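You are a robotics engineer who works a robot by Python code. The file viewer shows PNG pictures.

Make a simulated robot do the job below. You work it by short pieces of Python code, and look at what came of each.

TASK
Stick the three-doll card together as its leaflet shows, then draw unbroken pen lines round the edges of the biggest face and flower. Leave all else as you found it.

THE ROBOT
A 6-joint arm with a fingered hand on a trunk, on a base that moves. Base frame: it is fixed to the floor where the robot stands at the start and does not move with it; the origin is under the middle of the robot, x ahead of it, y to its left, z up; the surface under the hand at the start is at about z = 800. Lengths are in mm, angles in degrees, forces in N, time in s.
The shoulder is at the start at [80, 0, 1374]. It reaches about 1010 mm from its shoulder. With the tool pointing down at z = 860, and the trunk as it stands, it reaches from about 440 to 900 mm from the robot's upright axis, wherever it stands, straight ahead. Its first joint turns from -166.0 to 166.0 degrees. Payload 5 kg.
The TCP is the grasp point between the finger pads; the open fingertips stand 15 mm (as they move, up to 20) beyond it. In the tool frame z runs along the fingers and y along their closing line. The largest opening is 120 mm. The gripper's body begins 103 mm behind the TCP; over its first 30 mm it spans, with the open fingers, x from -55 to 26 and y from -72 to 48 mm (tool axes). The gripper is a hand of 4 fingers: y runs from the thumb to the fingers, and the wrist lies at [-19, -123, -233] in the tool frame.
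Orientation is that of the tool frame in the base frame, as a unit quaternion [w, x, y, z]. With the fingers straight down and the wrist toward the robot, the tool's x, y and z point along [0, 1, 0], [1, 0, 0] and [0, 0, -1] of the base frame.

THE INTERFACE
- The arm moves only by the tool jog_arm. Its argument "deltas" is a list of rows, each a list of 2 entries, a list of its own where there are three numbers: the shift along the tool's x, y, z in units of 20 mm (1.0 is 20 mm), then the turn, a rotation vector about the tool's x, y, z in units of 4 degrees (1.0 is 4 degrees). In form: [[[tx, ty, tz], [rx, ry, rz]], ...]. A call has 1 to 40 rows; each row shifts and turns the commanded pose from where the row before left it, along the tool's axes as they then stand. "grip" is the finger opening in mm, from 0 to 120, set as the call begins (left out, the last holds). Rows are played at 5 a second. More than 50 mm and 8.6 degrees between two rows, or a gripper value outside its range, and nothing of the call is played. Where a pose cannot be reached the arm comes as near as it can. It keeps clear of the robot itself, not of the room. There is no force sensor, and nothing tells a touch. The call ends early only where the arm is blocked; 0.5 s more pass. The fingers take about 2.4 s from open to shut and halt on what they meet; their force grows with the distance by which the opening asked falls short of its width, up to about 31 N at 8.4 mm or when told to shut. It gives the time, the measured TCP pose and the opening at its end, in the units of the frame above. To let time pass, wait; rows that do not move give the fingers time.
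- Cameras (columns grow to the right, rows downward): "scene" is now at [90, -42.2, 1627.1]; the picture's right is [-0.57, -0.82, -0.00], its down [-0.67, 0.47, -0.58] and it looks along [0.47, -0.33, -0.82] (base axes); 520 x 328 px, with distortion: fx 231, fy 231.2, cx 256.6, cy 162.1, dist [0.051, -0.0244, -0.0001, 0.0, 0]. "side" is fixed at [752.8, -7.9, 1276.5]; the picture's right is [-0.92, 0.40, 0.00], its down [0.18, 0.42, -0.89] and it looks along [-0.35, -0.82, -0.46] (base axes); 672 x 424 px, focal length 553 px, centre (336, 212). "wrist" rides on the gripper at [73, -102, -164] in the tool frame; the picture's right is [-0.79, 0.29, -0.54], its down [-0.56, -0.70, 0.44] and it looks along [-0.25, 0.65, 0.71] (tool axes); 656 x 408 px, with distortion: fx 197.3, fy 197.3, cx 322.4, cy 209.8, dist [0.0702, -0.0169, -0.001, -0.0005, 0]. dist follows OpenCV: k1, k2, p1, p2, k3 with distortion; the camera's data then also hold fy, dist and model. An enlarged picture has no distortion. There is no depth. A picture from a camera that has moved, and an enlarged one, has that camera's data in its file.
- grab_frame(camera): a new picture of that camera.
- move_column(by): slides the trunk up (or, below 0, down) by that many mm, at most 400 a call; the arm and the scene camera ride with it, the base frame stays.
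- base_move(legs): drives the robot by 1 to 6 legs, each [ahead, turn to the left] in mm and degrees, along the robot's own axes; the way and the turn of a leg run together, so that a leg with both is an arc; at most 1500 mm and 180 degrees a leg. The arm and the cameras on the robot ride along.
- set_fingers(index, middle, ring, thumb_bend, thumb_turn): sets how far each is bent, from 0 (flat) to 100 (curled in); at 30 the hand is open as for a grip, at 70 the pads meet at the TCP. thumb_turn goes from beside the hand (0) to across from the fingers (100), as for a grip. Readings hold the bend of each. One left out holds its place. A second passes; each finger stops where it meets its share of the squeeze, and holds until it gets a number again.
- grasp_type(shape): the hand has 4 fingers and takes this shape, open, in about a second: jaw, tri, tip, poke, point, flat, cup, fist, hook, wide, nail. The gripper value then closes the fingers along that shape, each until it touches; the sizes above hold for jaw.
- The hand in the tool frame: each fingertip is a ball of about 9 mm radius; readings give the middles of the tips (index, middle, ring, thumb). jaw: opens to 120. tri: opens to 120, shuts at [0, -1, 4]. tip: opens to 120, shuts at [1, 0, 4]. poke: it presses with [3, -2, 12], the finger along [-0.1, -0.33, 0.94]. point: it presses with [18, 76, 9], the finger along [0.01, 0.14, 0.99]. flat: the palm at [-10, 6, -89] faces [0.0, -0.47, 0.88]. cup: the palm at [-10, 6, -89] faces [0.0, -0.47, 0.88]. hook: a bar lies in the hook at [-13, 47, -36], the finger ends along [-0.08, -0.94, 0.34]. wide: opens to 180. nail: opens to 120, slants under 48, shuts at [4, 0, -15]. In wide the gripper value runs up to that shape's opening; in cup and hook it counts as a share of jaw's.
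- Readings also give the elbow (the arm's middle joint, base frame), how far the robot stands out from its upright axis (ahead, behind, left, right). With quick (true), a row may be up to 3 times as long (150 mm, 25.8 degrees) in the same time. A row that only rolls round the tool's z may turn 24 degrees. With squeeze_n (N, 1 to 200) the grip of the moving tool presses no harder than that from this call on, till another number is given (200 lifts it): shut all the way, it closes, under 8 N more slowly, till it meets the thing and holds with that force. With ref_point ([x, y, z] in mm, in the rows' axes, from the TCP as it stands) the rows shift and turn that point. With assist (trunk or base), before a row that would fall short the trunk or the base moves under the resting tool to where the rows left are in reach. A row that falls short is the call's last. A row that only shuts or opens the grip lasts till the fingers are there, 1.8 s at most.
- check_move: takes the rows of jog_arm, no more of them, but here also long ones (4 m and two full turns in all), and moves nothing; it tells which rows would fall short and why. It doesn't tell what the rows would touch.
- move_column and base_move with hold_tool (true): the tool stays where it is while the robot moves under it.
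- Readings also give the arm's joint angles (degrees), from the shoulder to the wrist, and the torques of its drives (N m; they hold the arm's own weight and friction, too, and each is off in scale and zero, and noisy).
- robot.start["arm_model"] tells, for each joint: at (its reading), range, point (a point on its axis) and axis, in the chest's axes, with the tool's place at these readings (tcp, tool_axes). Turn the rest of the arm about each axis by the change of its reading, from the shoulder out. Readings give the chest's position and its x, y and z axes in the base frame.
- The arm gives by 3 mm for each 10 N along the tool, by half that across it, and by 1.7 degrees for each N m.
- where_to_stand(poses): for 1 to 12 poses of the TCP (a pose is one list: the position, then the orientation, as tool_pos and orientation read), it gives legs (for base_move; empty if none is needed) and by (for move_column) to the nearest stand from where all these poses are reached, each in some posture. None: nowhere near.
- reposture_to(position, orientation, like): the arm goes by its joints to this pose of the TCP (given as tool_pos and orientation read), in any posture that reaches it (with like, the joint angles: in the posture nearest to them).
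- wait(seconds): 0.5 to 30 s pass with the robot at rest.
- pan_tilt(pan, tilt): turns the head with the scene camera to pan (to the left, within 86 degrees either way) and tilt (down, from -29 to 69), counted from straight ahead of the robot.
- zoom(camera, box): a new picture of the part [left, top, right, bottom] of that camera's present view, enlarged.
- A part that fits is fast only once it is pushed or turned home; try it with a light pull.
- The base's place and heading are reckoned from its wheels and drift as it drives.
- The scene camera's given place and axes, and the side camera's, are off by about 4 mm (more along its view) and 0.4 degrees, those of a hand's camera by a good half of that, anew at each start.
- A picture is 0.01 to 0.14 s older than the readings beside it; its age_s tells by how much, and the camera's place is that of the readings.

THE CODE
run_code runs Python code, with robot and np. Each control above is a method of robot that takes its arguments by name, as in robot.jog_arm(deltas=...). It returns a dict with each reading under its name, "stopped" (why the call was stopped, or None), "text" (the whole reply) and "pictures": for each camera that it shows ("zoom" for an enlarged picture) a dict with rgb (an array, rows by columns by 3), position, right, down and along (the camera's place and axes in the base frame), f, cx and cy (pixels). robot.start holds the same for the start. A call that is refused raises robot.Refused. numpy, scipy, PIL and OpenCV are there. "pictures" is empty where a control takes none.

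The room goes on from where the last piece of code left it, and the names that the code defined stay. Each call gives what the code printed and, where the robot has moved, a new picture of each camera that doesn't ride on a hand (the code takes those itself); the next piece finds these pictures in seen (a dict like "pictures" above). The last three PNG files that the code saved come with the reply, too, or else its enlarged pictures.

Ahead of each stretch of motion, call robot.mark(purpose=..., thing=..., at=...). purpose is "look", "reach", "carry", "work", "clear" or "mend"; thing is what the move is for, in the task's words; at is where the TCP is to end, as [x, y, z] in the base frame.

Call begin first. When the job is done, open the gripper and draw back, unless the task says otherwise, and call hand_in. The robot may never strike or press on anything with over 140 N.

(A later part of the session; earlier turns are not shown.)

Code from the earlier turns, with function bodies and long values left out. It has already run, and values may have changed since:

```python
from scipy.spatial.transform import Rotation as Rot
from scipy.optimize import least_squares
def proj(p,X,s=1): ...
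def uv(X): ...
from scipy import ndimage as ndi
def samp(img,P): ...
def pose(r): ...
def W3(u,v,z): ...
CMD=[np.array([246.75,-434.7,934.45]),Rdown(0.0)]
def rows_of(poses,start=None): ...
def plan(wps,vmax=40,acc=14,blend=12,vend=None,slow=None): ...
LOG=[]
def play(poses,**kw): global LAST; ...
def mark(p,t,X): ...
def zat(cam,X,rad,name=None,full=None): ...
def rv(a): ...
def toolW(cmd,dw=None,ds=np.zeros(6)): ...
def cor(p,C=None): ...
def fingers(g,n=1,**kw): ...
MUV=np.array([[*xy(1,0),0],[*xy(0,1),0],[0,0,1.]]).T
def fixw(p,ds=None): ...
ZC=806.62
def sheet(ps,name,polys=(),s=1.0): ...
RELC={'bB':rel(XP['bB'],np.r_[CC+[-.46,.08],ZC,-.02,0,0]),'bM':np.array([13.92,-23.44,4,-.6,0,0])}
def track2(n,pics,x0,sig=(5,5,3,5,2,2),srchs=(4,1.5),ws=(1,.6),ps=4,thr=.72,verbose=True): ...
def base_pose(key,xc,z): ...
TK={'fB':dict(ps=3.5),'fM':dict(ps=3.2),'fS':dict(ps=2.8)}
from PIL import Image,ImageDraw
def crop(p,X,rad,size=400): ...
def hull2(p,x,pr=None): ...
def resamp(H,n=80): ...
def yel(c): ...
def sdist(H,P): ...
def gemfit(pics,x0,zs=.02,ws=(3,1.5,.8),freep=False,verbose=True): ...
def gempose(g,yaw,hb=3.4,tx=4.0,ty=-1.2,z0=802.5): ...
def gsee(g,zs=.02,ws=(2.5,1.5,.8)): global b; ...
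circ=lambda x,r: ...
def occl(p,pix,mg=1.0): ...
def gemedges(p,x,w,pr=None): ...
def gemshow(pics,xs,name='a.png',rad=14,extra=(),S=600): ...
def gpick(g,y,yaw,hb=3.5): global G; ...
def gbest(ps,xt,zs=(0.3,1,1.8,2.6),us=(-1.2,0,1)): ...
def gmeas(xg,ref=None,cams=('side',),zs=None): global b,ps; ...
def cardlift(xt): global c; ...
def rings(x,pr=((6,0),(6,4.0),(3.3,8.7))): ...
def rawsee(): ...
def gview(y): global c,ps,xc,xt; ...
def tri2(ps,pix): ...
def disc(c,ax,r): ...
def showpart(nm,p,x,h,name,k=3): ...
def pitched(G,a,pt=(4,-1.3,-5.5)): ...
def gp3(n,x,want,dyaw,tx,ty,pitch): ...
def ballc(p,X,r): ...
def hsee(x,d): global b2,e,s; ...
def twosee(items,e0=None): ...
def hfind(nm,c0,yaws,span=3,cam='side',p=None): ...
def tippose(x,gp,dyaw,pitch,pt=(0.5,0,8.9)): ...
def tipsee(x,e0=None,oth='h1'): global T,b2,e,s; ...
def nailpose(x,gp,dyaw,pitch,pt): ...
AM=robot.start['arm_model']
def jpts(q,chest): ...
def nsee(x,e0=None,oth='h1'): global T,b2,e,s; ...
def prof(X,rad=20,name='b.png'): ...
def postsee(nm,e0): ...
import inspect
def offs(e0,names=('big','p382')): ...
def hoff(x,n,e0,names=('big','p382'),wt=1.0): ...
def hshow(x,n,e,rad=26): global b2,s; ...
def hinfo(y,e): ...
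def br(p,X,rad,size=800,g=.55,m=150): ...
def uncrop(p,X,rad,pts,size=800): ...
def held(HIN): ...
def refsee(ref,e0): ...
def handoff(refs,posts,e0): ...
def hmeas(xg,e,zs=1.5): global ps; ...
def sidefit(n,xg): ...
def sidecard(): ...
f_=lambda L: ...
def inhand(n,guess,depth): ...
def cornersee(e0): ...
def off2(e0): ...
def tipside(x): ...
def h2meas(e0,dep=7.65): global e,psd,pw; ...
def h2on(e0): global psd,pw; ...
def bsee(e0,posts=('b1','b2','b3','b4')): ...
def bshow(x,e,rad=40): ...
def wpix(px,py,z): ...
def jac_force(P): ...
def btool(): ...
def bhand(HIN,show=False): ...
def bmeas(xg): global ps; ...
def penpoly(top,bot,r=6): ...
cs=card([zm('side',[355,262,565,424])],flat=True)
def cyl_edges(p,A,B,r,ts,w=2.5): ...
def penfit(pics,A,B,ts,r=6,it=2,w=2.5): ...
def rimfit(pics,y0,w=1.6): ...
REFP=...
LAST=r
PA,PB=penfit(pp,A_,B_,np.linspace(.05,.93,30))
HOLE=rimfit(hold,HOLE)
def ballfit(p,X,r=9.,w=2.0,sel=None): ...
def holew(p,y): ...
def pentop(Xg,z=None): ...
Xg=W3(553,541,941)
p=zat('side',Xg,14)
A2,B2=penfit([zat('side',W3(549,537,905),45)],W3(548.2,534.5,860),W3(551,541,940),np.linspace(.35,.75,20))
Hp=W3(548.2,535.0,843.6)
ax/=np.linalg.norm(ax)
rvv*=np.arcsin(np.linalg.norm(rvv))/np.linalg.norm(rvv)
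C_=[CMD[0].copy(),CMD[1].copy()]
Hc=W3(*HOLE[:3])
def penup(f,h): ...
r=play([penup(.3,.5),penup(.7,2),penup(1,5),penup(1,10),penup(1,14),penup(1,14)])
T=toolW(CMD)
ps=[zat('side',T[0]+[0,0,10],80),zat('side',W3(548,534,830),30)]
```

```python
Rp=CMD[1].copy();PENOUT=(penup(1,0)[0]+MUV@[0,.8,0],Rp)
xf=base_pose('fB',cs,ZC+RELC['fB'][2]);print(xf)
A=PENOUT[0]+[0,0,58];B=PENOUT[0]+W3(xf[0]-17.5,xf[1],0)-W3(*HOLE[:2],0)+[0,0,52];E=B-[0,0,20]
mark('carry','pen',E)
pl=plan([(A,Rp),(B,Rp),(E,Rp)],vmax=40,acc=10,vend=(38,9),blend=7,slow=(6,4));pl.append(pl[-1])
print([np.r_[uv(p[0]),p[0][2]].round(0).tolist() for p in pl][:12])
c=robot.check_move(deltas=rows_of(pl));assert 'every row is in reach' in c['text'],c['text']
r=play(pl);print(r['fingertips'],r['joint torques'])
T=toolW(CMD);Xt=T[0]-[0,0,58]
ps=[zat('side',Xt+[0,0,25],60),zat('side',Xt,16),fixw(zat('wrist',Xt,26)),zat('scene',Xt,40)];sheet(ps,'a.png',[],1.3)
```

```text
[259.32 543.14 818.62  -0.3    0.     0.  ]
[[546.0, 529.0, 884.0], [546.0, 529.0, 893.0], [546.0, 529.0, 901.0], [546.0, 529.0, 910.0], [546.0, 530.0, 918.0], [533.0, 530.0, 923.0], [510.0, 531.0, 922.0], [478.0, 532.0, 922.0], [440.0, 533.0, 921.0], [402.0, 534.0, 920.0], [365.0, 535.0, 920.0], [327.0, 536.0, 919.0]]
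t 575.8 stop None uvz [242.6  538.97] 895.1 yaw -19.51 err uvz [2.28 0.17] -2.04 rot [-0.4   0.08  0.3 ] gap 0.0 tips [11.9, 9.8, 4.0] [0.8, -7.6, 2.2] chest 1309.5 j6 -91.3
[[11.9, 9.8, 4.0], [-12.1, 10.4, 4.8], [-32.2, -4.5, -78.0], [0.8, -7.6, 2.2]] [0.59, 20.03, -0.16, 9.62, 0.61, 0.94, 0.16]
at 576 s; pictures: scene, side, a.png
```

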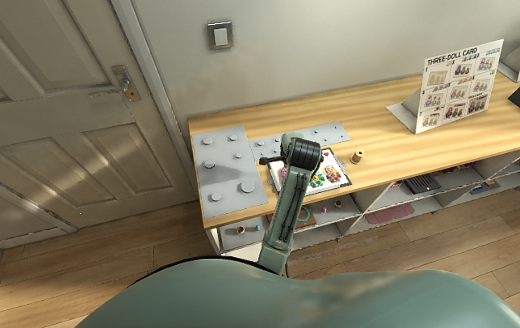

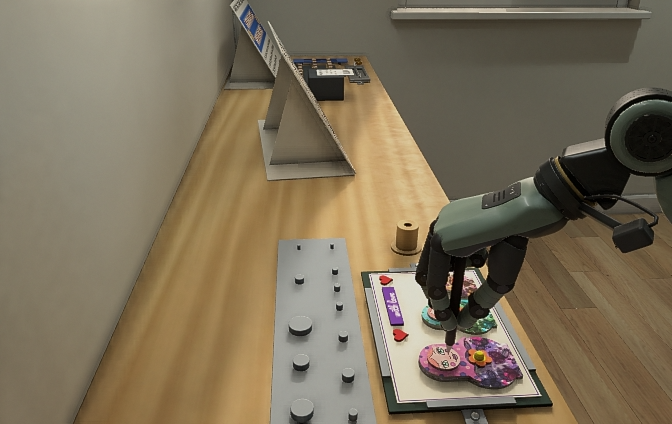

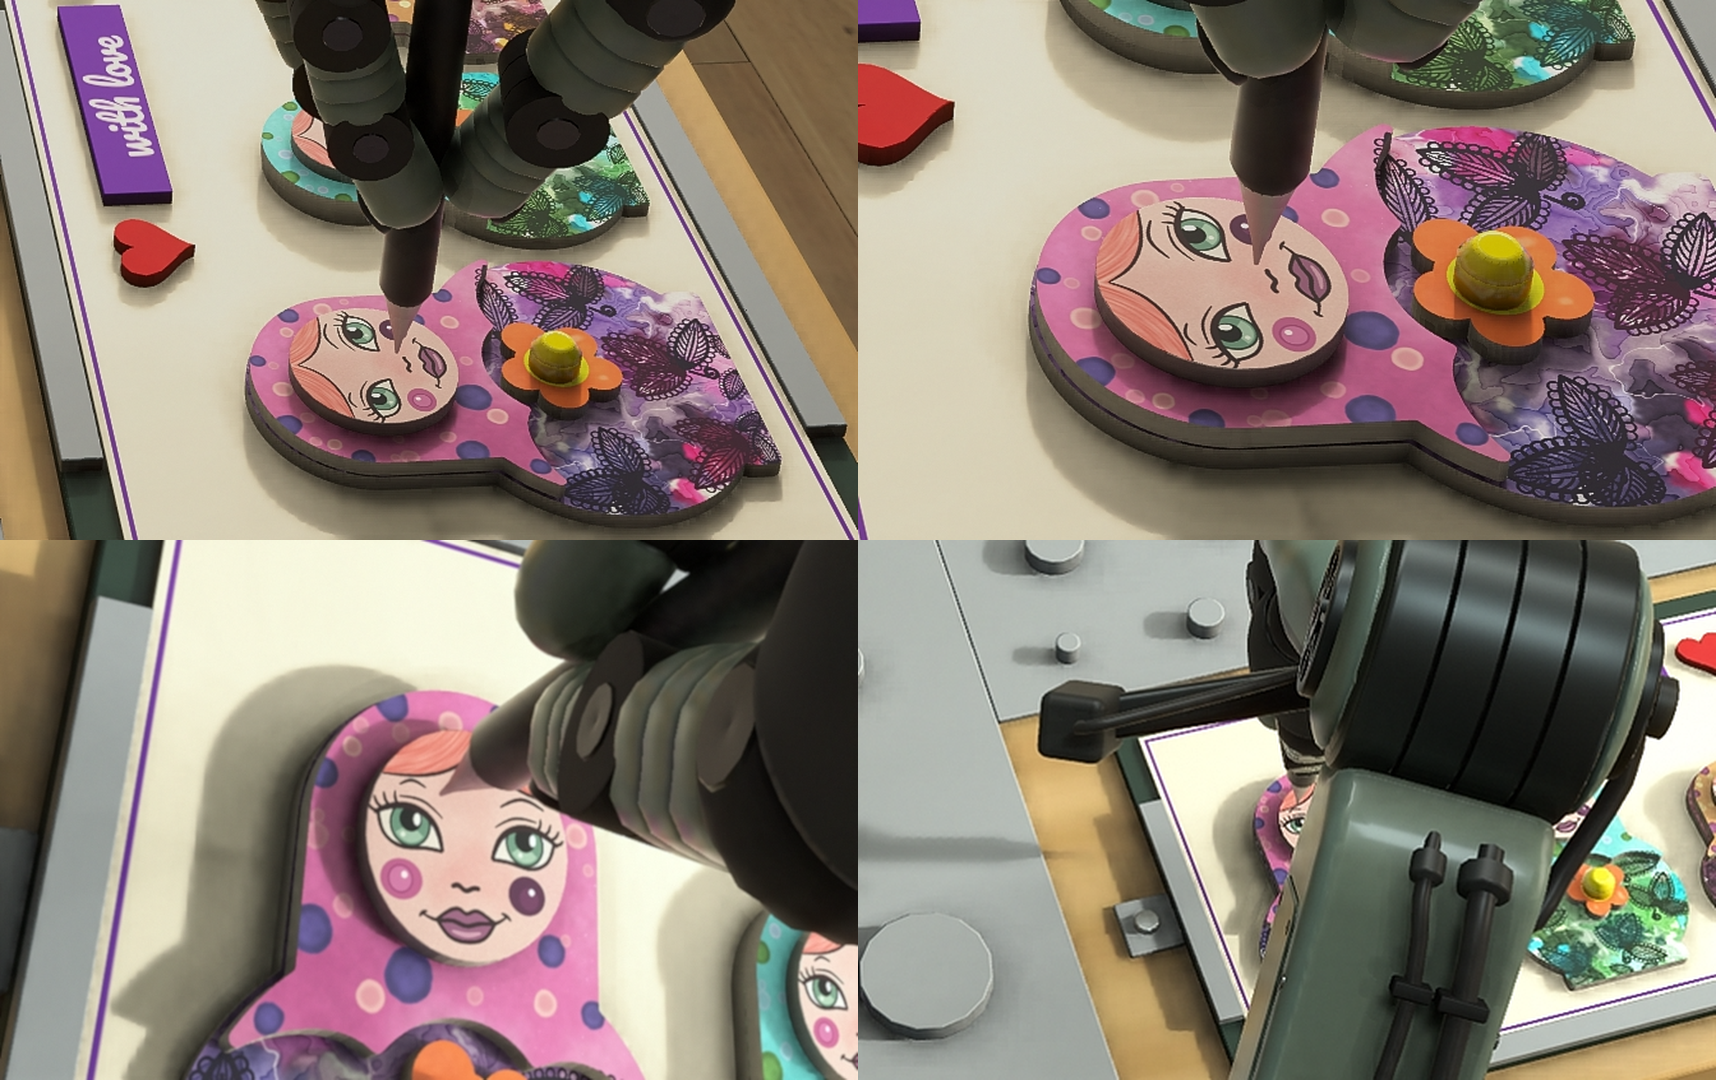

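```python
xc=cs.copy()
def wreg2(e0=np.zeros(3),refs=('fB','flB')):
    return handoff(refs,(),e0)
e=handoff(('fB','flB'),('big','p319'),np.array([1.,0,0]))
psd=zat('side',Xt,16);pw=fixw(zat('wrist',Xt,20),np.r_[MUV@e,0,0,0])
A2,B2=penfit([psd,pw],Xt+[0,0,20],Xt+[0,0,40],np.linspace(0,.9,20),w=3)
Image.fromarray(np.hstack([br(psd,Xt+[0,0,6],16,800,.8,220),br(pw,Xt+[0,0,6],16,800,.8,220)])).save('a.png')
```

```text
fB pose [256.62 543.87 818.62  -0.62  -0.     0.  ] n [75] [83] med res 0.04
fB apparent [-2.71  0.73 -0.   -0.31] ray [ 0.56  0.38 -1.  ]
flB pose [259.3  498.35 814.62  -0.3   -0.    -0.  ] n [] [89] med res 0.11
flB apparent [-1.5  -0.12  0.   -0.26] ray [ 0.56  0.18 -1.  ]
big apparent [-2.98 -2.24] 0.09 ray [ 0.9   1.08 -1.  ]
p319 apparent [-0.58  1.04] 0.38 ray [ 0.79  0.85 -1.  ]
e [ 0.82 -0.84  1.59] res [-0.99  0.49  0.22 -0.67 -0.73 -1.36  1.5   1.55]
pen A [242.43 534.14] 858.3 B [230.81 539.72] 878.3 n [0, 2] r [np.float64(5.94)] res 0.01
at 576 s; pictures: a.png
```

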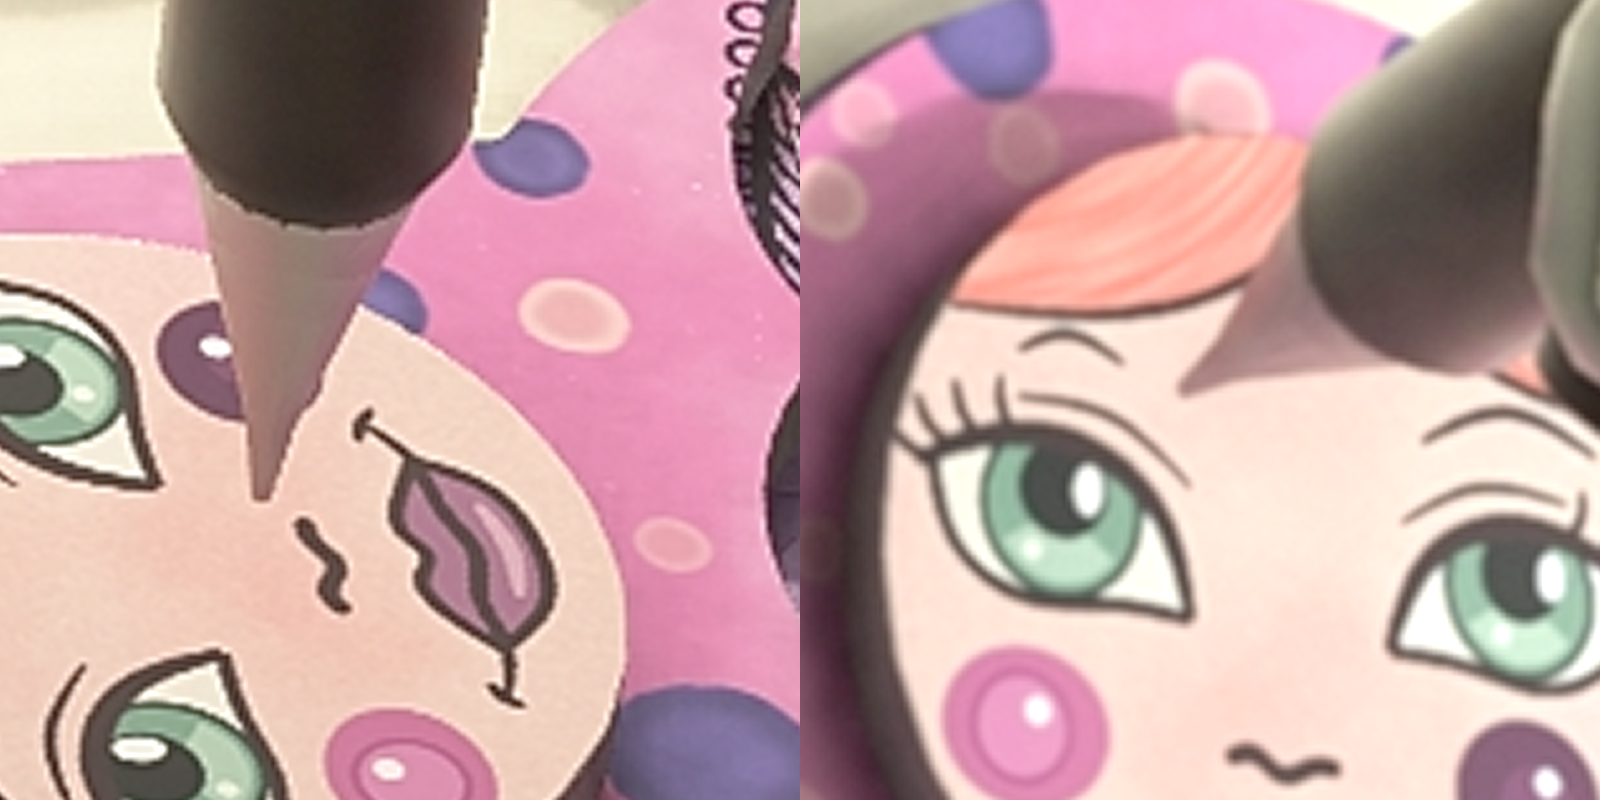

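```python
def wfix(p,ref,ez,e0):
    d,sh,_,_=refsee(ref,e0);ee=np.r_[-sh-d[:2]*ez,ez];fixw(p,np.r_[MUV@ee,0,0,0]);return ee
Xc=Xt+[0,0,6];px=[uncrop(psd,Xc,16,[(261,497)])[0],uncrop(pw,Xc,16,[(383,390)])[0]]
px2=[uncrop(psd,Xc,16,[(322,70)])[0],uncrop(pw,Xc,16,[(655,237)])[0]]
e=wfix(pw,'fB',1.5,e);TIP,rs=tri2([psd,pw],px);print('tip',uv(TIP),TIP[2],rs);Bq,rs=tri2([psd,pw],px2);print('barrel',uv(Bq),Bq[2],rs)
def penpts(P,a,hs,rs_,cam):
    X=P+np.outer(hs,a);nr=np.cross(a,X-cam);nr/=np.linalg.norm(nr,axis=1)[:,None];return X,nr
def penedges(p,P,a,hs,rf,w):
    c=cor(p);X,nr=penpts(P,a,hs,None,c['position']);out=[];ts=np.arange(-w-.4,w+.41,.04)
    for sg in(-1,1):
        Q=X[:,None]+sg*(rf(hs)[:,None]+ts)[...,None]*nr[:,None];col=samp(p['rgb'],proj(c,Q)).astype(float)
        g=np.linalg.norm(ndi.gaussian_filter1d(col,4,axis=1,order=1),axis=2)/.04;g[:,np.abs(ts)>w]=0;k=g.argmax(1);ok=(g.max(1)>20)&(np.abs(ts[k])<w-.05)
        out.append((hs[ok],np.full(ok.sum(),sg),Q[np.arange(len(hs)),k][ok],(rf(hs)+ts[k])[ok]))
    return [np.concatenate(z) for z in zip(*out)]
a=(Bq-TIP)/np.linalg.norm(Bq-TIP);hs=np.arange(1,36,1.)
for p in(psd,pw):
    h,sg,Q,rr=penedges(p,TIP,a,hs,lambda h:np.minimum(.35+.26*h,5.88),1.2)
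    print(p['cam'],[(int(k),[round(float(v),2) for v in rr[h==k]]) for k in hs[::2]])
```

```text
fB pose [256.62 543.87 818.62  -0.62  -0.     0.  ] n [75] [84] med res 0.04
fB apparent [-2.71  0.73 -0.   -0.31] ray [ 0.56  0.38 -1.  ]
tip [244.19 543.37] 835.5259044098301 [np.float64(0.07), np.float64(0.07)]
barrel [244.67 542.94] 855.9621471360616 [np.float64(0.0), np.float64(0.0)]
side [(1, [0.57]), (3, [0.85, 0.85]), (5, [1.57, 1.41]), (7, [1.89, 2.81]), (9, [2.41, 2.49]), (11, [3.01, 3.17]), (13, [3.53, 3.69]), (15, [4.01, 4.21]), (17, [5.09, 5.45]), (19, [5.77, 6.05]), (21, [5.77, 6.09]), (23, [5.72, 6.08]), (25, [5.68, 5.88]), (27, [5.68, 5.88]), (29, [5.68, 5.84]), (31, [5.68, 5.88]), (33, [5.64, 5.44]), (35, [5.48])]
wrist [(1, [-0.51, 0.53]), (3, [0.65, 0.93]), (5, [1.05, 2.37]), (7, [1.53, 2.85]), (9, [2.05, 2.97]), (11, [2.53, 3.61]), (13, [2.93, 4.21]), (15, [3.89]), (17, []), (19, [5.81, 6.13]), (21, [6.49, 6.33]), (23, [7.0]), (25, [7.0]), (27, []), (29, [5.64]), (31, []), (33, [4.92]), (35, [5.56])]
at 576 s; pictures: 2983_zoom.png
```

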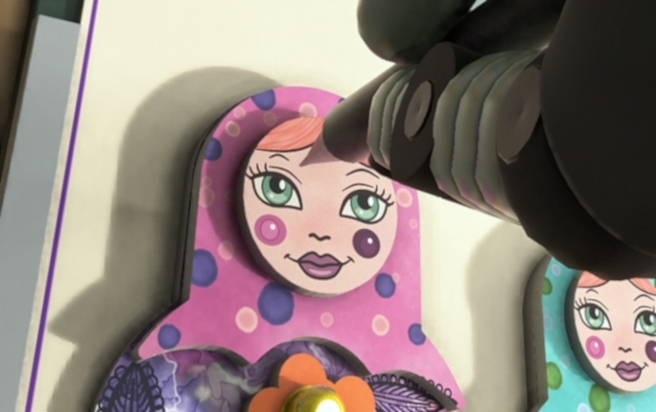

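```python
HS=np.r_[np.arange(1.5,15.6,.7),np.arange(20.5,30,.8)];RF=lambda h:np.where(h<17,.2+.26*h,5.85);HR,RR=17.6,4.75
def rimedges(p,P,a,w):
    c=cor(p);C=P+a*HR;f=c['position']-C;f-=a*(f@a);f/=np.linalg.norm(f);g_=np.cross(a,f);th=np.radians(np.arange(-50,51,6));L=C+RR*(np.outer(np.cos(th),f)+np.outer(np.sin(th),g_))
    ts=np.arange(-w-.5,w+.51,.05)*1.3;Q=L[:,None]-ts[None,:,None]*a;g=samp(p['rgb'],proj(c,Q)).astype(float).mean(-1);dg=ndi.gaussian_filter1d(g,4,axis=1,order=1)/.065;dg[:,np.abs(ts)>w*1.3]=0;k=dg.argmax(1)
    ok=(dg.max(1)>10)&(np.abs(ts[k])<w*1.3-.07);return th[ok],Q[np.arange(len(th)),k][ok]
def pentrack(pics,P,a,sz=3,ws=(1.6,1,.6),verbose=True,sa=.05):
    P0_,a0=P.copy(),a/a[2];y=np.r_[P,a0[:2]]
    for w in ws:
        a=np.r_[y[3:],1];a/=np.linalg.norm(a);M=[]
        for p in pics:
            hs=HS if p['cam']=='side' else HS[HS<22.5];h,sg,Q,_=penedges(p,y[:3],a,hs,RF,w);th,Qr=rimedges(p,y[:3],a,w);M.append((cor(p),h,sg,Q,th,Qr))
        def f(q):
            a=np.r_[q[3:],1];a=a/np.linalg.norm(a);r=[(q[:3]-P0_)/[8,8,sz]*.15,(q[3:]-a0[:2])/sa*.15]
            for c,h,sg,Q,th,Qr in M:
                o=c['position'];D=Q-o;nn=np.cross(a,D);nn/=np.linalg.norm(nn,axis=1)[:,None];lat=np.sum((o-q[:3])*nn,1)
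                Dn=D/np.linalg.norm(D,axis=1)[:,None];b=Dn@a;w0=q[:3]-o;hh=(b*(Dn@w0)-a@w0)/(1-b*b)
                r.append(sg*lat-np.where(h<17,.2+.26*hh,5.85))
                if len(th):
                    D=Qr-o;C=q[:3]+a*HR;Z_=o+D*(((C-o)@a)/(D@a))[:,None];r.append((np.linalg.norm(Z_-C,axis=1)-RR)*.7)
            return np.concatenate(r)
        s=least_squares(f,y,loss='soft_l1',f_scale=.15);s=least_squares(f,s.x,loss='cauchy',f_scale=.12);y=s.x
    a=np.r_[y[3:],1];a/=np.linalg.norm(a)
    if verbose:print('tip',uv(y[:3]).round(2),y[2].round(2),'lean',np.degrees(uv(a)).round(1),'n',[(len(m[1]),len(m[4])) for m in M],'res',np.median(np.abs(s.fun[5:])).round(3))
    return y[:3],a
P,a=pentrack([psd,pw],TIP,np.array([0,0,1.]))
P1,a1=pentrack([psd],TIP+MUV@[.8,-.6,0],np.array([0,0,1.]),sz=.001);P1,a1=pentrack([pw],TIP+MUV@[.8,-.6,0],np.array([0,0,1.]),sz=.001)
def pview(pics,P,a,ctr,rad=16,size=800,polys=(),name='a.png',g=.8,m=220):
    ims=[]
    for p in pics:
        im,c,k=crop(p,ctr,rad,size);im=Image.fromarray(np.clip(255*(im/m)**g,0,255).astype(np.uint8));d=ImageDraw.Draw(im);to=lambda X:[((u-c[0]+k)/(2*k)*size,(v-c[1]+k)/(2*k)*size) for u,v in proj(cor(p),X)]
        if P is not None:
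            (u,v),=to(P[None]);d.line([(u-9,v),(u-3,v)],fill='cyan');d.line([(u+3,v),(u+9,v)],fill='cyan');d.line([(u,v+3),(u,v+9)],fill='cyan')
        for L,col in polys:
            for u,v in to(L):d.point([(u,v),(u+1,v),(u,v+1),(u+1,v+1)],fill=col)
        ims.append(np.array(im))
    Image.fromarray(np.hstack(ims)).save(name)
pview([psd,pw],P,a,Xc)
```

```text
tip [244.35 543.34] 835.98 lean [-2.4  0.4] n [(63, 17), (43, 11)] res 0.078
tip [245.  543.1] 835.53 lean [-3.   0.6] n [(64, 17)] res 0.04
tip [244.49 543.68] 835.53 lean [-0.5 -0.2] n [(40, 17)] res 0.05
at 576 s; pictures: a.png
```

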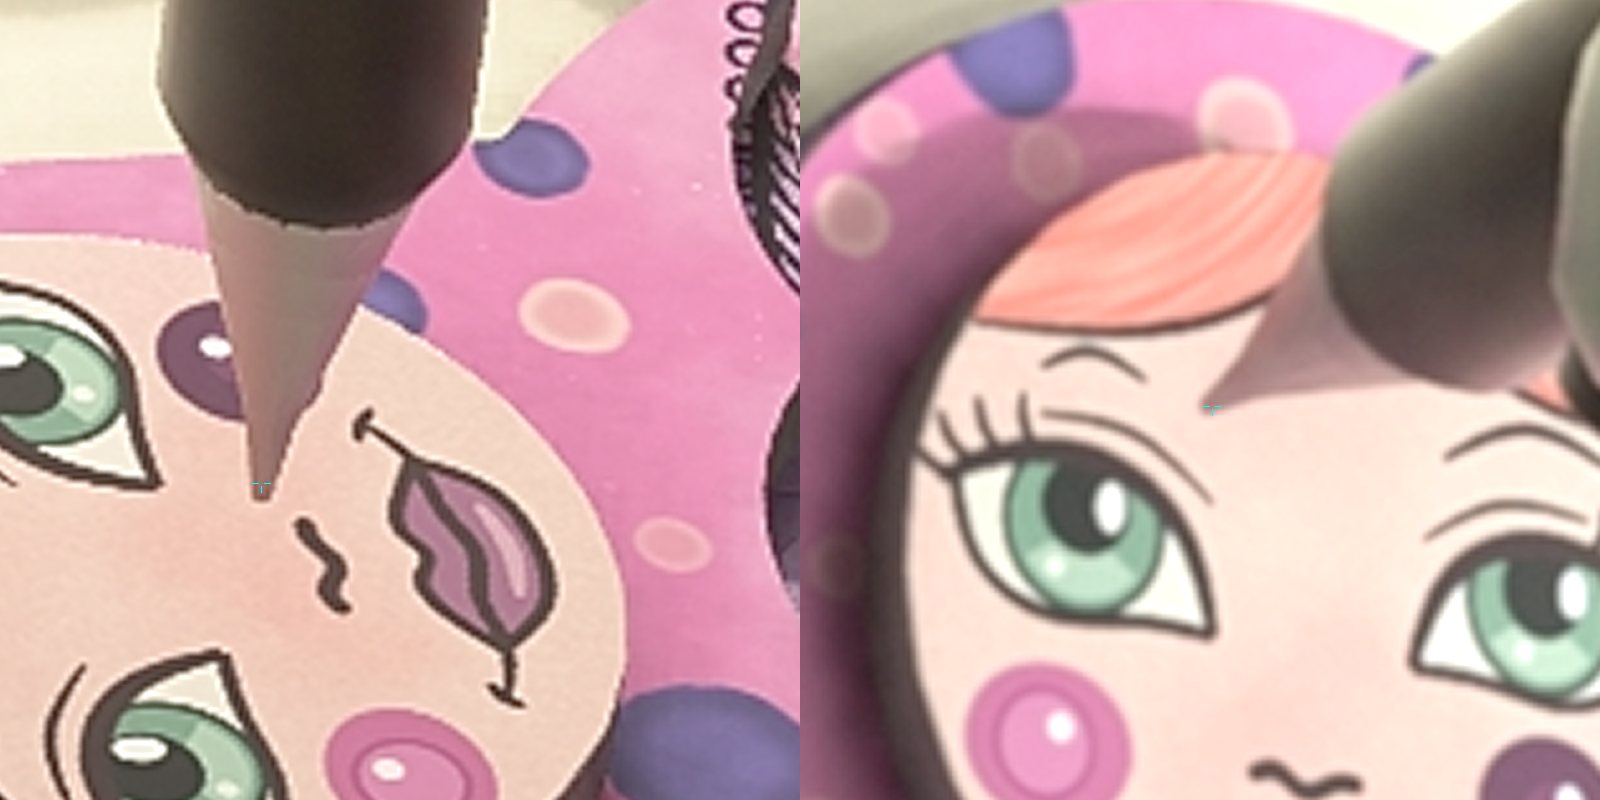

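```python
RF=lambda h:np.where(h<17.5,.31+.26*h,5.85);HR=18.05;HS=np.r_[np.arange(1.5,15.6,.7),np.arange(21,30,.8)]
src=inspect.getsource(pentrack).replace('.2+.26*hh','.31+.26*hh');exec(src)
AV=np.array([0,0,1.])
P,a=pentrack([psd,pw],TIP,AV,sa=.02)
FF=track2('fB',[REFP['side_f']],xf,sig=(5,5,.005,3,.001,.001),**TK['fB']);print(FF-xf)
ZFc=818.62;RPATH=18.0
def fpt(th,r=RPATH):return W3(FF[0]+r*np.cos(np.radians(th)),FF[1]+r*np.sin(np.radians(th)),ZFc)
OT=P-CMD[0];print('tip offset',uv(OT),OT[2]);T=toolW(CMD);TIPT=T[1].T@(P-T[0]-MUV@e);print('tip in tool',TIPT)
mark('carry','pen',fpt(180)-OT)
pl=plan([(fpt(171)+[0,0,6]-OT,Rp),(fpt(177)+[0,0,2.5]-OT,Rp)],vmax=4,acc=3,blend=2);r=play(pl+[pl[-1]]);print(r['joint torques'],r['fingertips'])
def pensee(Pg,ref='fB',ez=1.5,sz=3,rad=16):
    global psd,pw,e
    psd=zat('side',Pg+[0,0,5],16);pw=zat('wrist',Pg+[0,0,3],20);e=wfix(pw,ref,ez,e)
    P,a=pentrack([psd,pw],Pg,AV,sz=sz,sa=.02);T=toolW(CMD);print('   hand off',e,'tip in tool',T[1].T@(P-T[0]-MUV@e));return P,a
P,a=pensee(CMD[0]+OT);print('polar',np.linalg.norm(uv(P)-FF[:2]).round(2),np.degrees(np.arctan2(*(uv(P)-FF[:2])[::-1])).round(1),'height',(P[2]-ZFc).round(2))
pview([psd,pw],P,a,P+[0,0,3],12,polys=[(np.array([fpt(t) for t in np.arange(0,360,3)]),'blue')])
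```

```text
tip [244.29 543.38] 836.29 lean [-1.6 -0.1] n [(65, 0), (41, 17)] res 0.096
fB pose [259.27 543.21 818.62  -0.27  -0.    -0.  ] n [89] [97] med res 0.01
[-0.05  0.07  0.    0.03 -0.   -0.  ]
tip offset [3.97 4.58] -60.853235204477755
tip in tool [-0.3   0.57 61.71]
t 577.3 stop None uvz [236.94 540.59] 880.7 yaw -19.51 err uvz [-0.38  1.02] -1.27 rot [-0.4   0.08  0.3 ] gap 0.0 tips [11.8, 7.8, 4.0] [1.6, -8.8, 2.8] chest 1309.5 j6 -88.8
[0.68, 19.99, -0.51, 10.1, 0.64, 0.93, 0.05] [[11.8, 7.8, 4.0], [-12.1, 10.4, 4.8], [-32.2, -4.5, -78.0], [1.6, -8.8, 2.8]]
fB pose [258.4  543.91 818.62  -0.66  -0.     0.  ] n [52] [69] med res 0.02
fB apparent [-0.92  0.77 -0.   -0.36] ray [ 0.62  0.4  -1.  ]
tip [240.   544.84] 820.13 lean [-2.6  0.3] n [(60, 17), (43, 17)] res 0.109
   hand off [-0.01 -1.37  1.5 ] tip in tool [-0.6   1.43 62.78]
polar 19.34 175.2 height 1.51
at 577 s; pictures: scene, side, a.png
```

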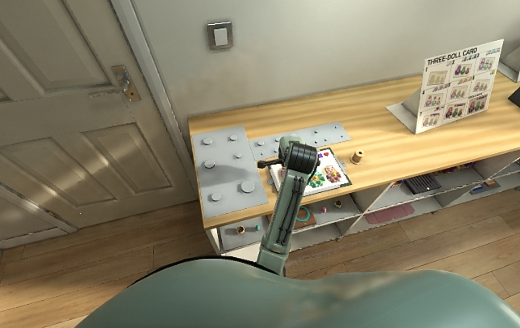

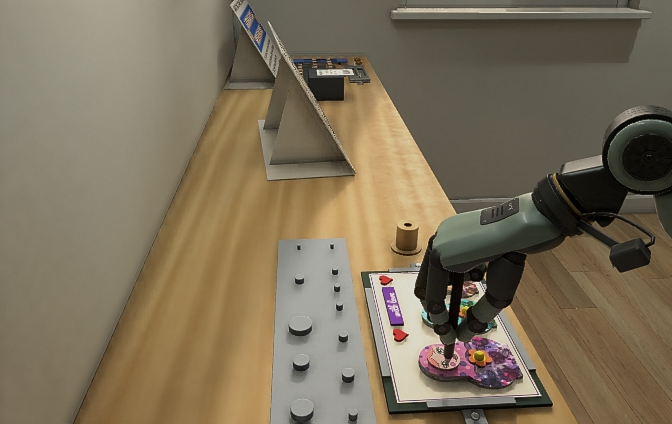

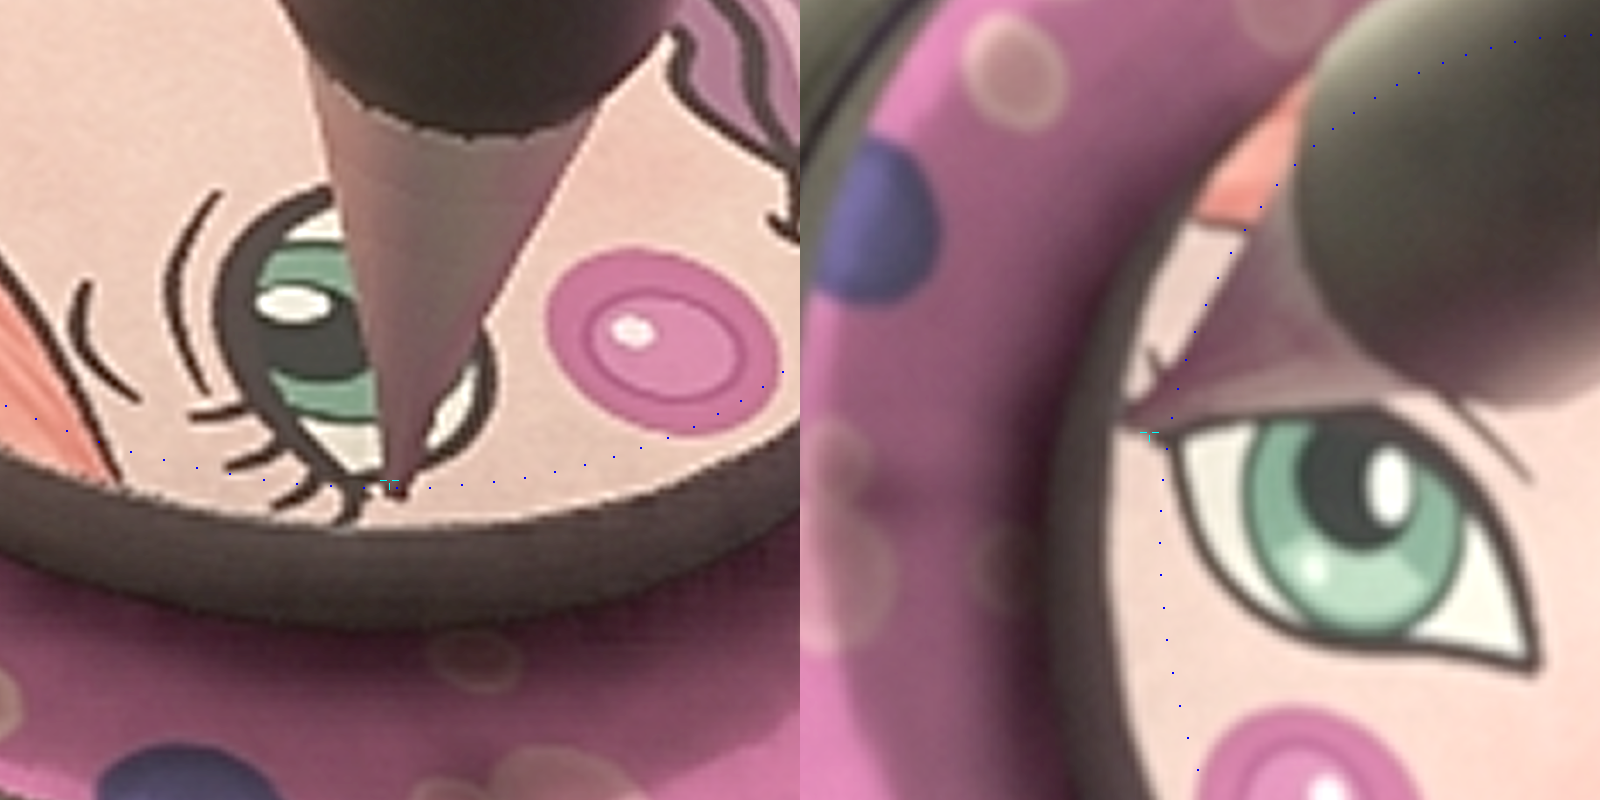

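```python
Xc2=P+[0,0,3];px=[uncrop(psd,Xc2,12,[(397,494)])[0],uncrop(pw,Xc2,12,[(325,418)])[0]]
TIP2,rs=tri2([psd,pw],px);print('tip',uv(TIP2),TIP2[2],rs,'polar',np.linalg.norm(uv(TIP2)-FF[:2]))
for p in(psd,pw):
    h,sg,Q,rr=penedges(p,TIP2,AV,np.r_[np.arange(1,17,1.5),np.arange(19,33,2.)],RF,1.0)
    print(p['cam'],[(float(k),[round(float(v),2) for v in rr[h==k]]) for k in np.unique(h)])
    th,Qr=rimedges(p,TIP2,AV,1.5);print(np.round(Qr[:,2]-TIP2[2],2))
Image.fromarray(np.hstack([br(psd,TIP2+[0,0,14],24,800,.6,200),br(pw,TIP2+[0,0,10],24,800,.6,200)])).save('a.png')
```

```text
tip [238.95 544.93] 820.5945358246166 [np.float64(0.01), np.float64(0.01)] polar 20.393713866309348
side [(1.0, [0.53]), (2.5, [1.24, 1.48]), (4.0, [1.71, 1.51]), (5.5, [2.22, 1.54]), (7.0, [1.77, 2.29]), (8.5, [2.24]), (10.0, [2.63]), (11.5, [3.1, 3.1]), (13.0, [3.49, 3.45]), (14.5, [3.96, 3.88]), (16.0, [4.47, 4.43]), (19.0, [5.73, 5.93]), (21.0, [6.53, 6.53]), (23.0, [5.93, 6.25]), (25.0, [5.93, 5.93]), (27.0, [5.97, 5.81]), (29.0, [5.93, 5.85]), (31.0, [5.93, 5.61])]
[17.59 17.4  17.59 17.53 17.4  17.53 17.46 17.33 17.46 17.4  17.33 17.46 17.46 17.4  17.53 17.46 17.46]
wrist [(1.0, [-0.27, 0.29]), (2.5, [1.56, 1.76]), (4.0, [1.83, 0.71]), (5.5, [2.66, 1.18]), (7.0, [2.17, 1.61]), (8.5, [2.72, 2.08]), (10.0, [3.15, 2.83]), (11.5, [4.02, 2.98]), (13.0, [3.81]), (14.5, [4.64]), (16.0, [5.23]), (19.0, [6.13, 5.77]), (21.0, [6.21, 5.89]), (23.0, [5.89]), (25.0, [5.13]), (27.0, [5.33]), (29.0, [6.53, 5.57]), (31.0, [5.21, 5.37])]
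[17.98 18.12 18.12 18.05 18.12 18.12 17.98 17.92 17.98 17.85 17.85 17.85 17.72 17.66 17.72 17.53 17.33]
at 577 s; pictures: a.png
```

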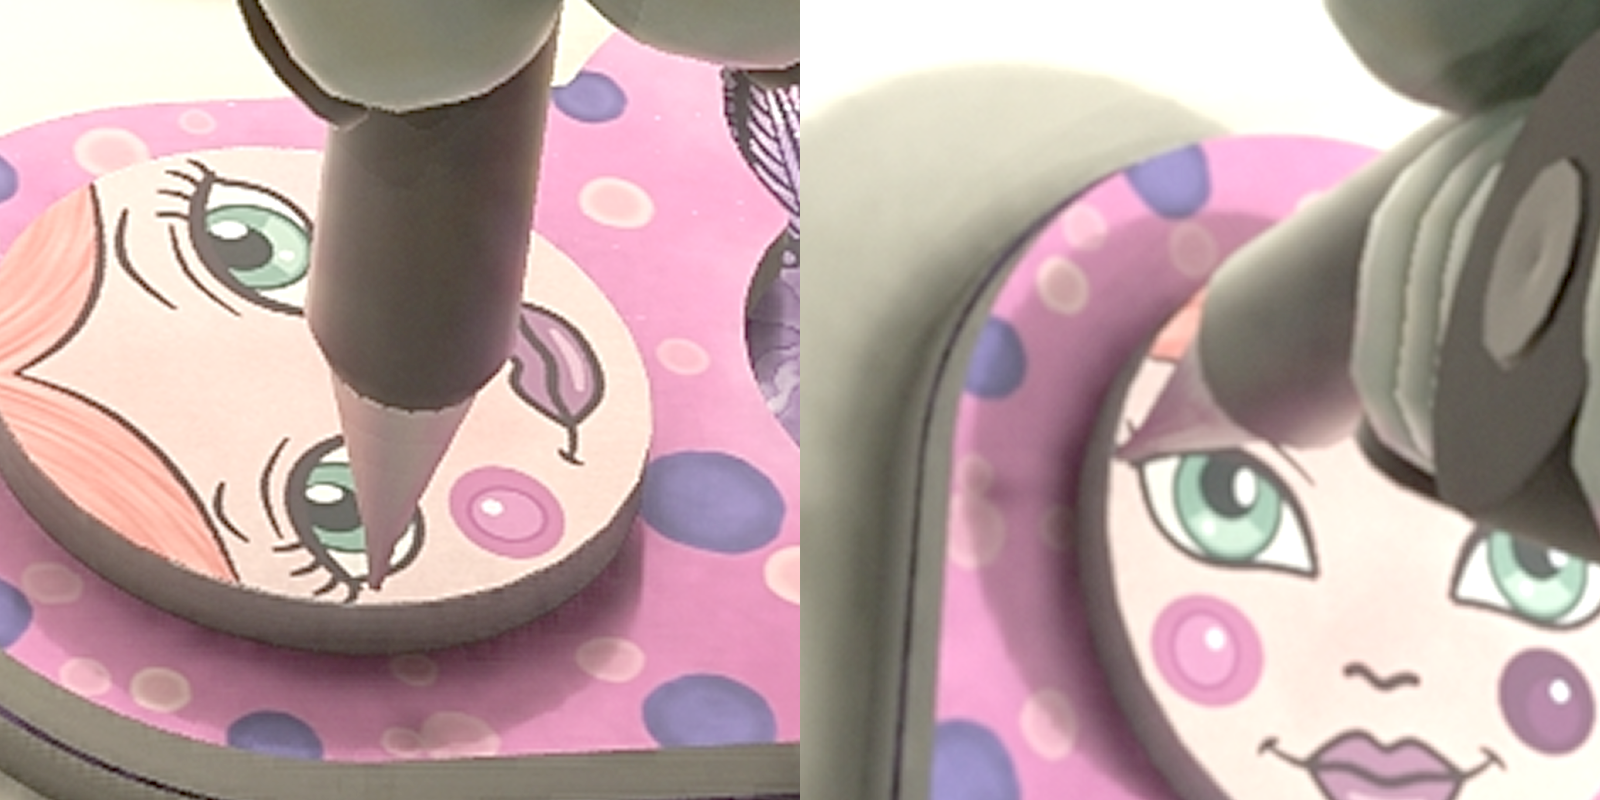

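```python
def pentrack(pics,P,a,sz=3,ws=(1.5,.9,.5),verbose=True,sa=.012):
    P0_,a0=P.copy(),a/a[2];y=np.r_[P,a0[:2]]
    for w in ws:
        a=np.r_[y[3:],1];a/=np.linalg.norm(a);M=[]
        for p in pics:
            c=cor(p);v=y[:3]-c['position'];sb=np.linalg.norm(np.cross(v/np.linalg.norm(v),a));k=sb*np.tan(np.arcsin(.2554/sb));side=p['cam']=='side'
            hs=np.r_[np.arange(3.5,15.6,.6),np.arange(23,31,.7)] if side else np.r_[np.arange(3.5,13,.6),np.arange(19.5,22.5,.6)]
            h,sg,Q,_=penedges(p,y[:3],a,hs,lambda h:np.where(h<17.5,k*h,5.88),w);globals()['HR']=17.5 if side else 17.9;th,Qr=rimedges(p,y[:3],a,w);M.append((c,h,sg,Q,th,Qr,k,HR))
        def f(q):
            a=np.r_[q[3:],1];a=a/np.linalg.norm(a);r=[(q[:3]-P0_)/[8,8,sz]*.15,(q[3:]-a0[:2])/sa*.15]
            for c,h,sg,Q,th,Qr,k,hr in M:
                o=c['position'];D=Q-o;nn=np.cross(a,D);nn/=np.linalg.norm(nn,axis=1)[:,None];lat=np.sum((o-q[:3])*nn,1)
                Dn=D/np.linalg.norm(D,axis=1)[:,None];b=Dn@a;w0=q[:3]-o;hh=(b*(Dn@w0)-a@w0)/(1-b*b)
                r.append(sg*lat-np.where(h<17.5,k*hh,5.88))
                if len(th):
                    D=Qr-o;C=q[:3]+a*hr;Z_=o+D*(((C-o)@a)/(D@a))[:,None];r.append((np.linalg.norm(Z_-C,axis=1)-RR)*.7)
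            return np.concatenate(r)
        s=least_squares(f,y,loss='soft_l1',f_scale=.15);y=s.x
    a=np.r_[y[3:],1];a/=np.linalg.norm(a)
    if verbose:print('tip',uv(y[:3]).round(2),y[2].round(2),'lean',np.degrees(uv(a)).round(1),'n',[(len(m[1]),len(m[4])) for m in M],'res',np.median(np.abs(s.fun[5:])).round(3))
    return y[:3],a
for o in([0,0,0],[1,0,0],[-.5,.8,.3]):pentrack([psd,pw],TIP2+MUV@o,AV)
pentrack([psd],TIP2+MUV@[.7,.5,0],AV,sz=.001);pentrack([pw],TIP2+MUV@[.7,.5,0],AV,sz=.001)
def jac6(qq,ch,P):
    Tm=np.eye(4);Tm[:3,3]=ch;J=[]
    for i in range(7):
        p_=np.array(AM['point'][i]);ax=np.array(AM['axis'][i],float)
        if np.linalg.norm(ax)<.5:continue
        a=Tm[:3,:3]@ax;o=Tm[:3,:3]@p_+Tm[:3,3];J.append(np.r_[np.cross(a,P-o),a])
        R_=rv(ax*(qq[i]-AM['at'][i]));M=np.eye(4);M[:3,:3]=R_;M[:3,3]=p_-R_@p_;Tm=Tm@M
    return np.array(J).T
rowsd=[]
for i in range(1,len(LOG)):
    c0_,R0_,_=LOG[i-1];c1,R1,rd=LOG[i]
    if 'joint angles' not in rd:continue
    Pm,Rm_=pose(rd);J=jac6(rd['joint angles'],np.array(rd['chest position']),c1)
    dq=np.degrees(np.linalg.solve(J,np.r_[c1-c0_,Rot.from_matrix(R1@R0_.T).as_rotvec()]));eq=np.degrees(np.linalg.solve(J,np.r_[Pm-c1,Rot.from_matrix(Rm_@R1.T).as_rotvec()]))
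    rowsd.append(np.r_[rd['time'],np.linalg.norm(c1-c0_),dq,eq])
D_=np.array(rowsd);print(len(D_))
for j in range(6):
    s_=[]
    for lo,hi in[(-99,-5),(-5,-.5),(-.5,-.1),(-.1,.1),(.1,.5),(.5,5),(5,99)]:
        m=(D_[:,2+j]>lo)&(D_[:,2+j]<=hi);s_.append('%5.2f±%4.2f(%d)'%(np.median(D_[m,8+j]),D_[m,8+j].std(),m.sum()) if m.any() else '-')
    print(j,' '.join(s_))
J=jac6(LAST['joint angles'],np.array(LAST['chest position']),TIP2);print((MUV.T@J[:3]*np.pi/180).round(1))
```

```text
tip [239.5  544.76] 820.4 lean [-1.   0.2] n [(62, 17), (41, 17)] res 0.04
tip [239.51 544.77] 820.41 lean [-1.   0.2] n [(62, 17), (40, 17)] res 0.041
tip [239.4  544.82] 820.41 lean [-0.7  0.1] n [(61, 17), (34, 17)] res 0.044
tip [239.   544.97] 820.59 lean [-0.3 -0.1] n [(63, 17)] res 0.048
tip [239.27 544.41] 820.59 lean [-0.7  1.2] n [(40, 17)] res 0.074
328
0 -0.07±0.14(19) -0.15±0.16(18) -0.19±0.12(14) -0.13±0.11(219) -0.12±0.10(19) -0.18±0.13(19) -0.08±0.08(20)
1  0.07±0.22(16)  0.14±0.48(34)  0.19±0.32(51)  0.12±1.77(111)  0.13±0.35(54)  0.28±0.77(27)  0.21±0.43(30)
2 -0.59±1.18(37) -0.44±1.07(53) -0.26±0.62(46) -0.41±4.34(87) -0.33±0.56(46) -0.39±1.09(33) -0.34±0.50(20)
3  0.14±0.15(9) -0.03±0.20(33) -0.01±0.25(24)  0.01±0.53(182)  0.06±0.17(24) -0.08±0.21(26) -0.02±0.17(29)
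4  0.33±0.33(15)  0.22±0.53(47)  0.27±0.34(50)  0.21±2.45(73)  0.13±0.36(38)  0.16±0.53(76)  0.23±0.51(25)
5 -0.07±0.26(28)  0.05±0.37(30) -0.06±0.26(35) -0.15±1.03(112) -0.07±0.30(42) -0.00±0.32(47)  0.09±0.29(29)
[[ 8.2  4.9  1.  -4.7  2.7 -1.2]
 [-4.6  7.   1.4  2.6  4.2  0.7]
 [ 0.   9.4  7.4  0.7  2.5  0.2]]
at 577 s; pictures: none, as the robot has not moved
```

```python
OT=TIP2-CMD[0];RPATH=17.6
def fpt(th,r=None):
    r=RPATH if r is None else r;return W3(FF[0]+r*np.cos(np.radians(th)),FF[1]+r*np.sin(np.radians(th)),ZFc)
def polar(P):d=uv(P)-FF[:2];return np.linalg.norm(d),np.degrees(np.arctan2(d[1],d[0]))%360
pl=plan([(fpt(178,17.9)+[0,0,1.4]-OT,Rp),(fpt(184,17.7)+[0,0,1.1]-OT,Rp)],vmax=1.5,acc=2,blend=1);r=play(pl+[pl[-1]]);print(r['joint torques'])
P,a=pensee(CMD[0]+OT);print('polar',np.round(polar(P),2),'height',(P[2]-ZFc).round(2),'offset',uv(P-CMD[0]),(P-CMD[0])[2])
pview([psd,pw],P,a,P+[0,0,3],12,polys=[(np.array([fpt(t) for t in np.arange(0,360,3)]),'blue')])
```

```text
t 578.4 stop None uvz [240.01 536.37] 879.4 yaw -19.52 err uvz [ 0.02 -0.25] -1.7 rot [-0.29  0.13  0.3 ] gap 0.0 tips [11.8, 7.8, 4.0] [1.6, -8.8, 2.8] chest 1309.5 j6 -88.7
[0.54, 19.6, -0.49, 9.53, 0.54, 0.9, -0.03]
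fB pose [258.75 543.84 818.62  -0.7   -0.     0.  ] n [42] [71] med res 0.03
fB apparent [-0.57  0.7  -0.   -0.4 ] ray [ 0.61  0.41 -1.  ]
tip [241.74 542.07] 819.34 lean [-0.5 -0.3] n [(64, 17), (32, 17)] res 0.046
   hand off [-0.34 -1.32  1.5 ] tip in tool [-0.01  1.36 62.68]
polar [ 17.57 183.74] height 0.72 offset [1.75 5.45] -61.7635826604951
at 578 s; pictures: scene, side, a.png
```

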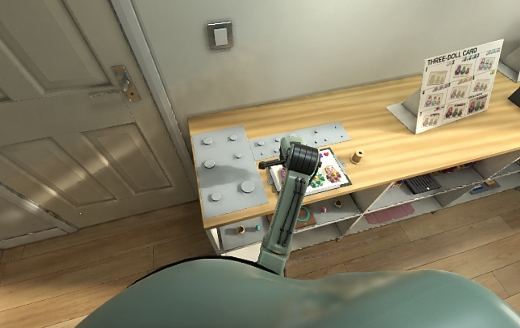

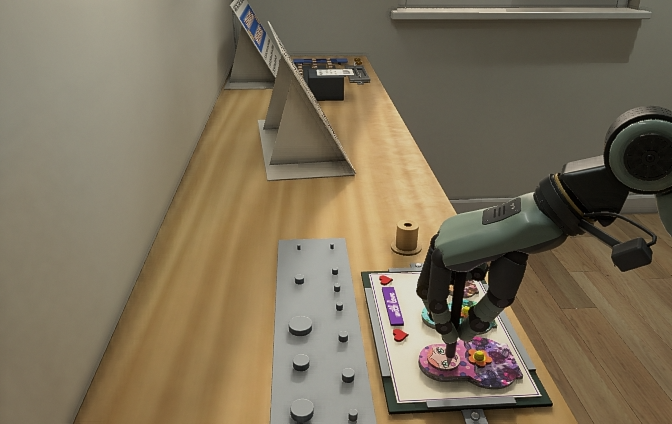

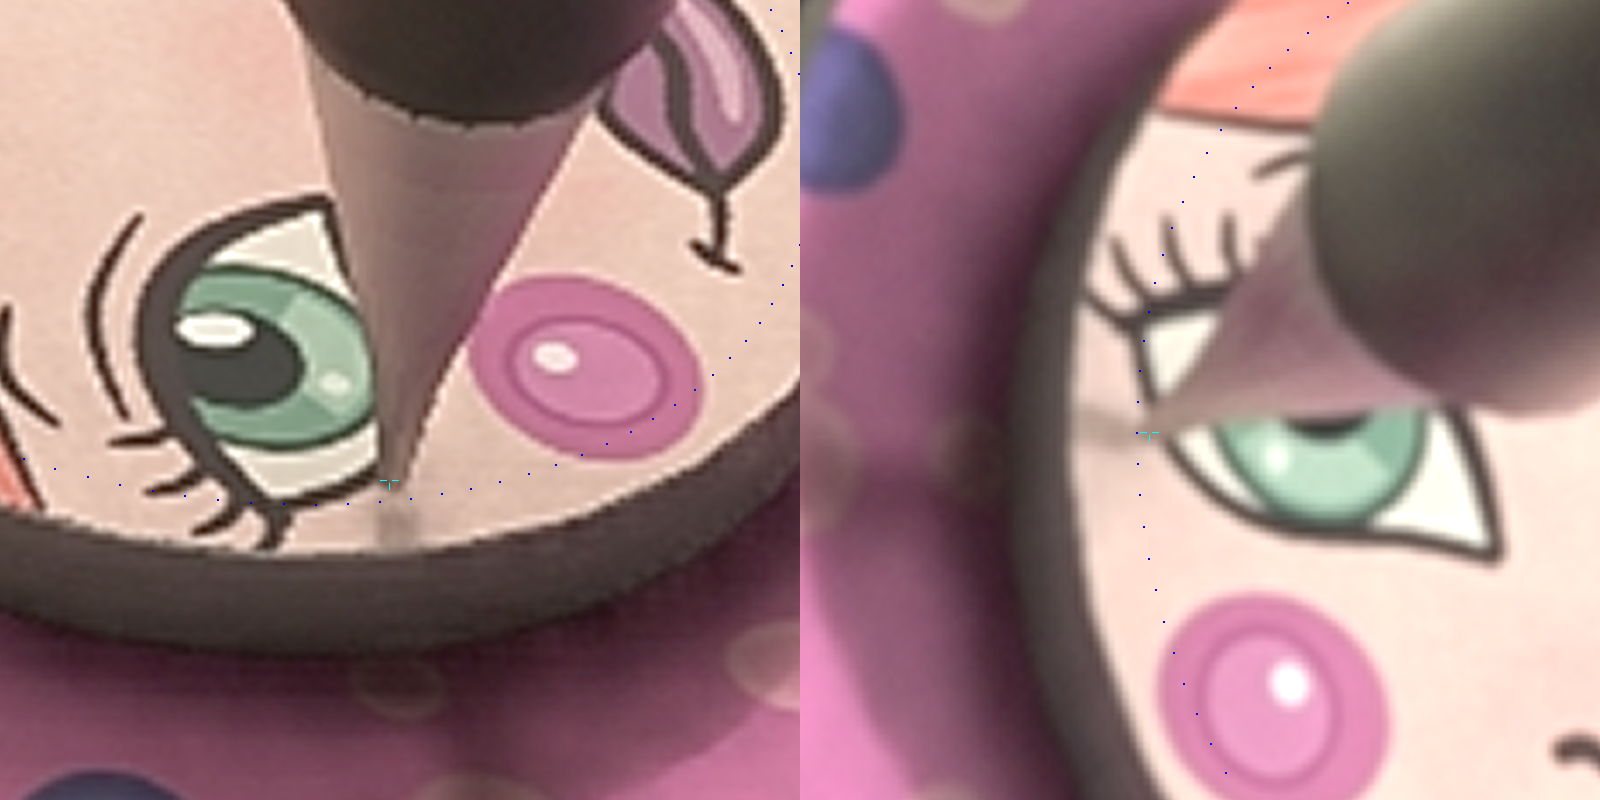

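```python
OT=P-CMD[0]-MUV@[.1,0,0];TQ0=np.array(LAST['joint torques']);PRE=1.3;TRK=[]
mark('work','pen line round the biggest face',fpt(184)-OT)
r=play([(fpt(184)+[0,0,z]-OT,Rp) for z in(.1,-.6,-PRE,-PRE)]);print(np.array(r['joint torques'])-TQ0)
def tipon(Pg,z,ref='fB',wr=True):
    global psd,pw,e
    Pg=np.r_[Pg[:2],z];psd=zat('side',Pg+[0,0,5],16);P,a=pentrack([psd],Pg,AV,sz=.001,ws=(2.2,1.4,.8,.5))
    if wr:pw=zat('wrist',Pg+[0,0,3],20);e=wfix(pw,ref,2.5,e)
    return P,a
P,a=tipon(fpt(184),ZFc);print('polar',np.round(polar(P),2))
pl=[(fpt(t)-[0,0,PRE]-OT,Rp) for t in(186,189.5,194,199,204,208.5,211)];r=play(pl+[pl[-1]]);print(np.array(r['joint torques'])-TQ0,r['fingertips'])
P,a=tipon(fpt(211),ZFc);print('polar',np.round(polar(P),2))
pview([psd,pw],P,a,P+[0,0,3],14,polys=[(np.array([fpt(t) for t in np.arange(0,360,3)]),'blue')])
```

```text
t 579.3 stop None uvz [241.15 536.13] 879.4 yaw -19.51 err uvz [ 1.08 -0.4 ] 0.32 rot [-0.45 -0.08  0.3 ] gap 0.0 tips [11.8, 7.8, 4.0] [1.6, -8.8, 2.8] chest 1309.5 j6 -88.5
[-0.61 -1.32  0.27 -1.07 -0.02 -0.18  0.03]
tip [242.94 541.86] 818.62 lean [-0.5 -0.4] n [(61, 17)] res 0.054
fB pose [257.02 543.63 818.62  -0.65  -0.     0.  ] n [40] [76] med res 0.05
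fB apparent [-2.3   0.49 -0.   -0.34] ray [ 0.61  0.42 -1.  ]
polar [ 16.39 184.74]
t 581.0 stop None uvz [242.63 528.6 ] 879.0 yaw -19.52 err uvz [ 0.09 -0.1 ] -0.08 rot [-0.35 -0.03  0.3 ] gap 0.0 tips [11.8, 7.8, 4.0] [2.3, -6.8, 3.1] chest 1309.5 j6 -88.8
[-0.39 -0.09  0.    0.08 -0.12 -0.11  0.09] [[11.8, 7.8, 4.0], [-12.3, 8.5, 4.9], [-32.2, -4.5, -78.0], [2.3, -6.8, 3.1]]
tip [243.96 536.01] 818.62 lean [ 0.5 -2.2] n [(60, 17)] res 0.052
fB pose [257.85 543.59 818.62  -0.55  -0.     0.  ] n [22] [65] med res 0.05
fB apparent [-1.48  0.45 -0.   -0.25] ray [ 0.6   0.46 -1.  ]
polar [ 16.92 205.2 ]
at 581 s; pictures: scene, side, a.png
```

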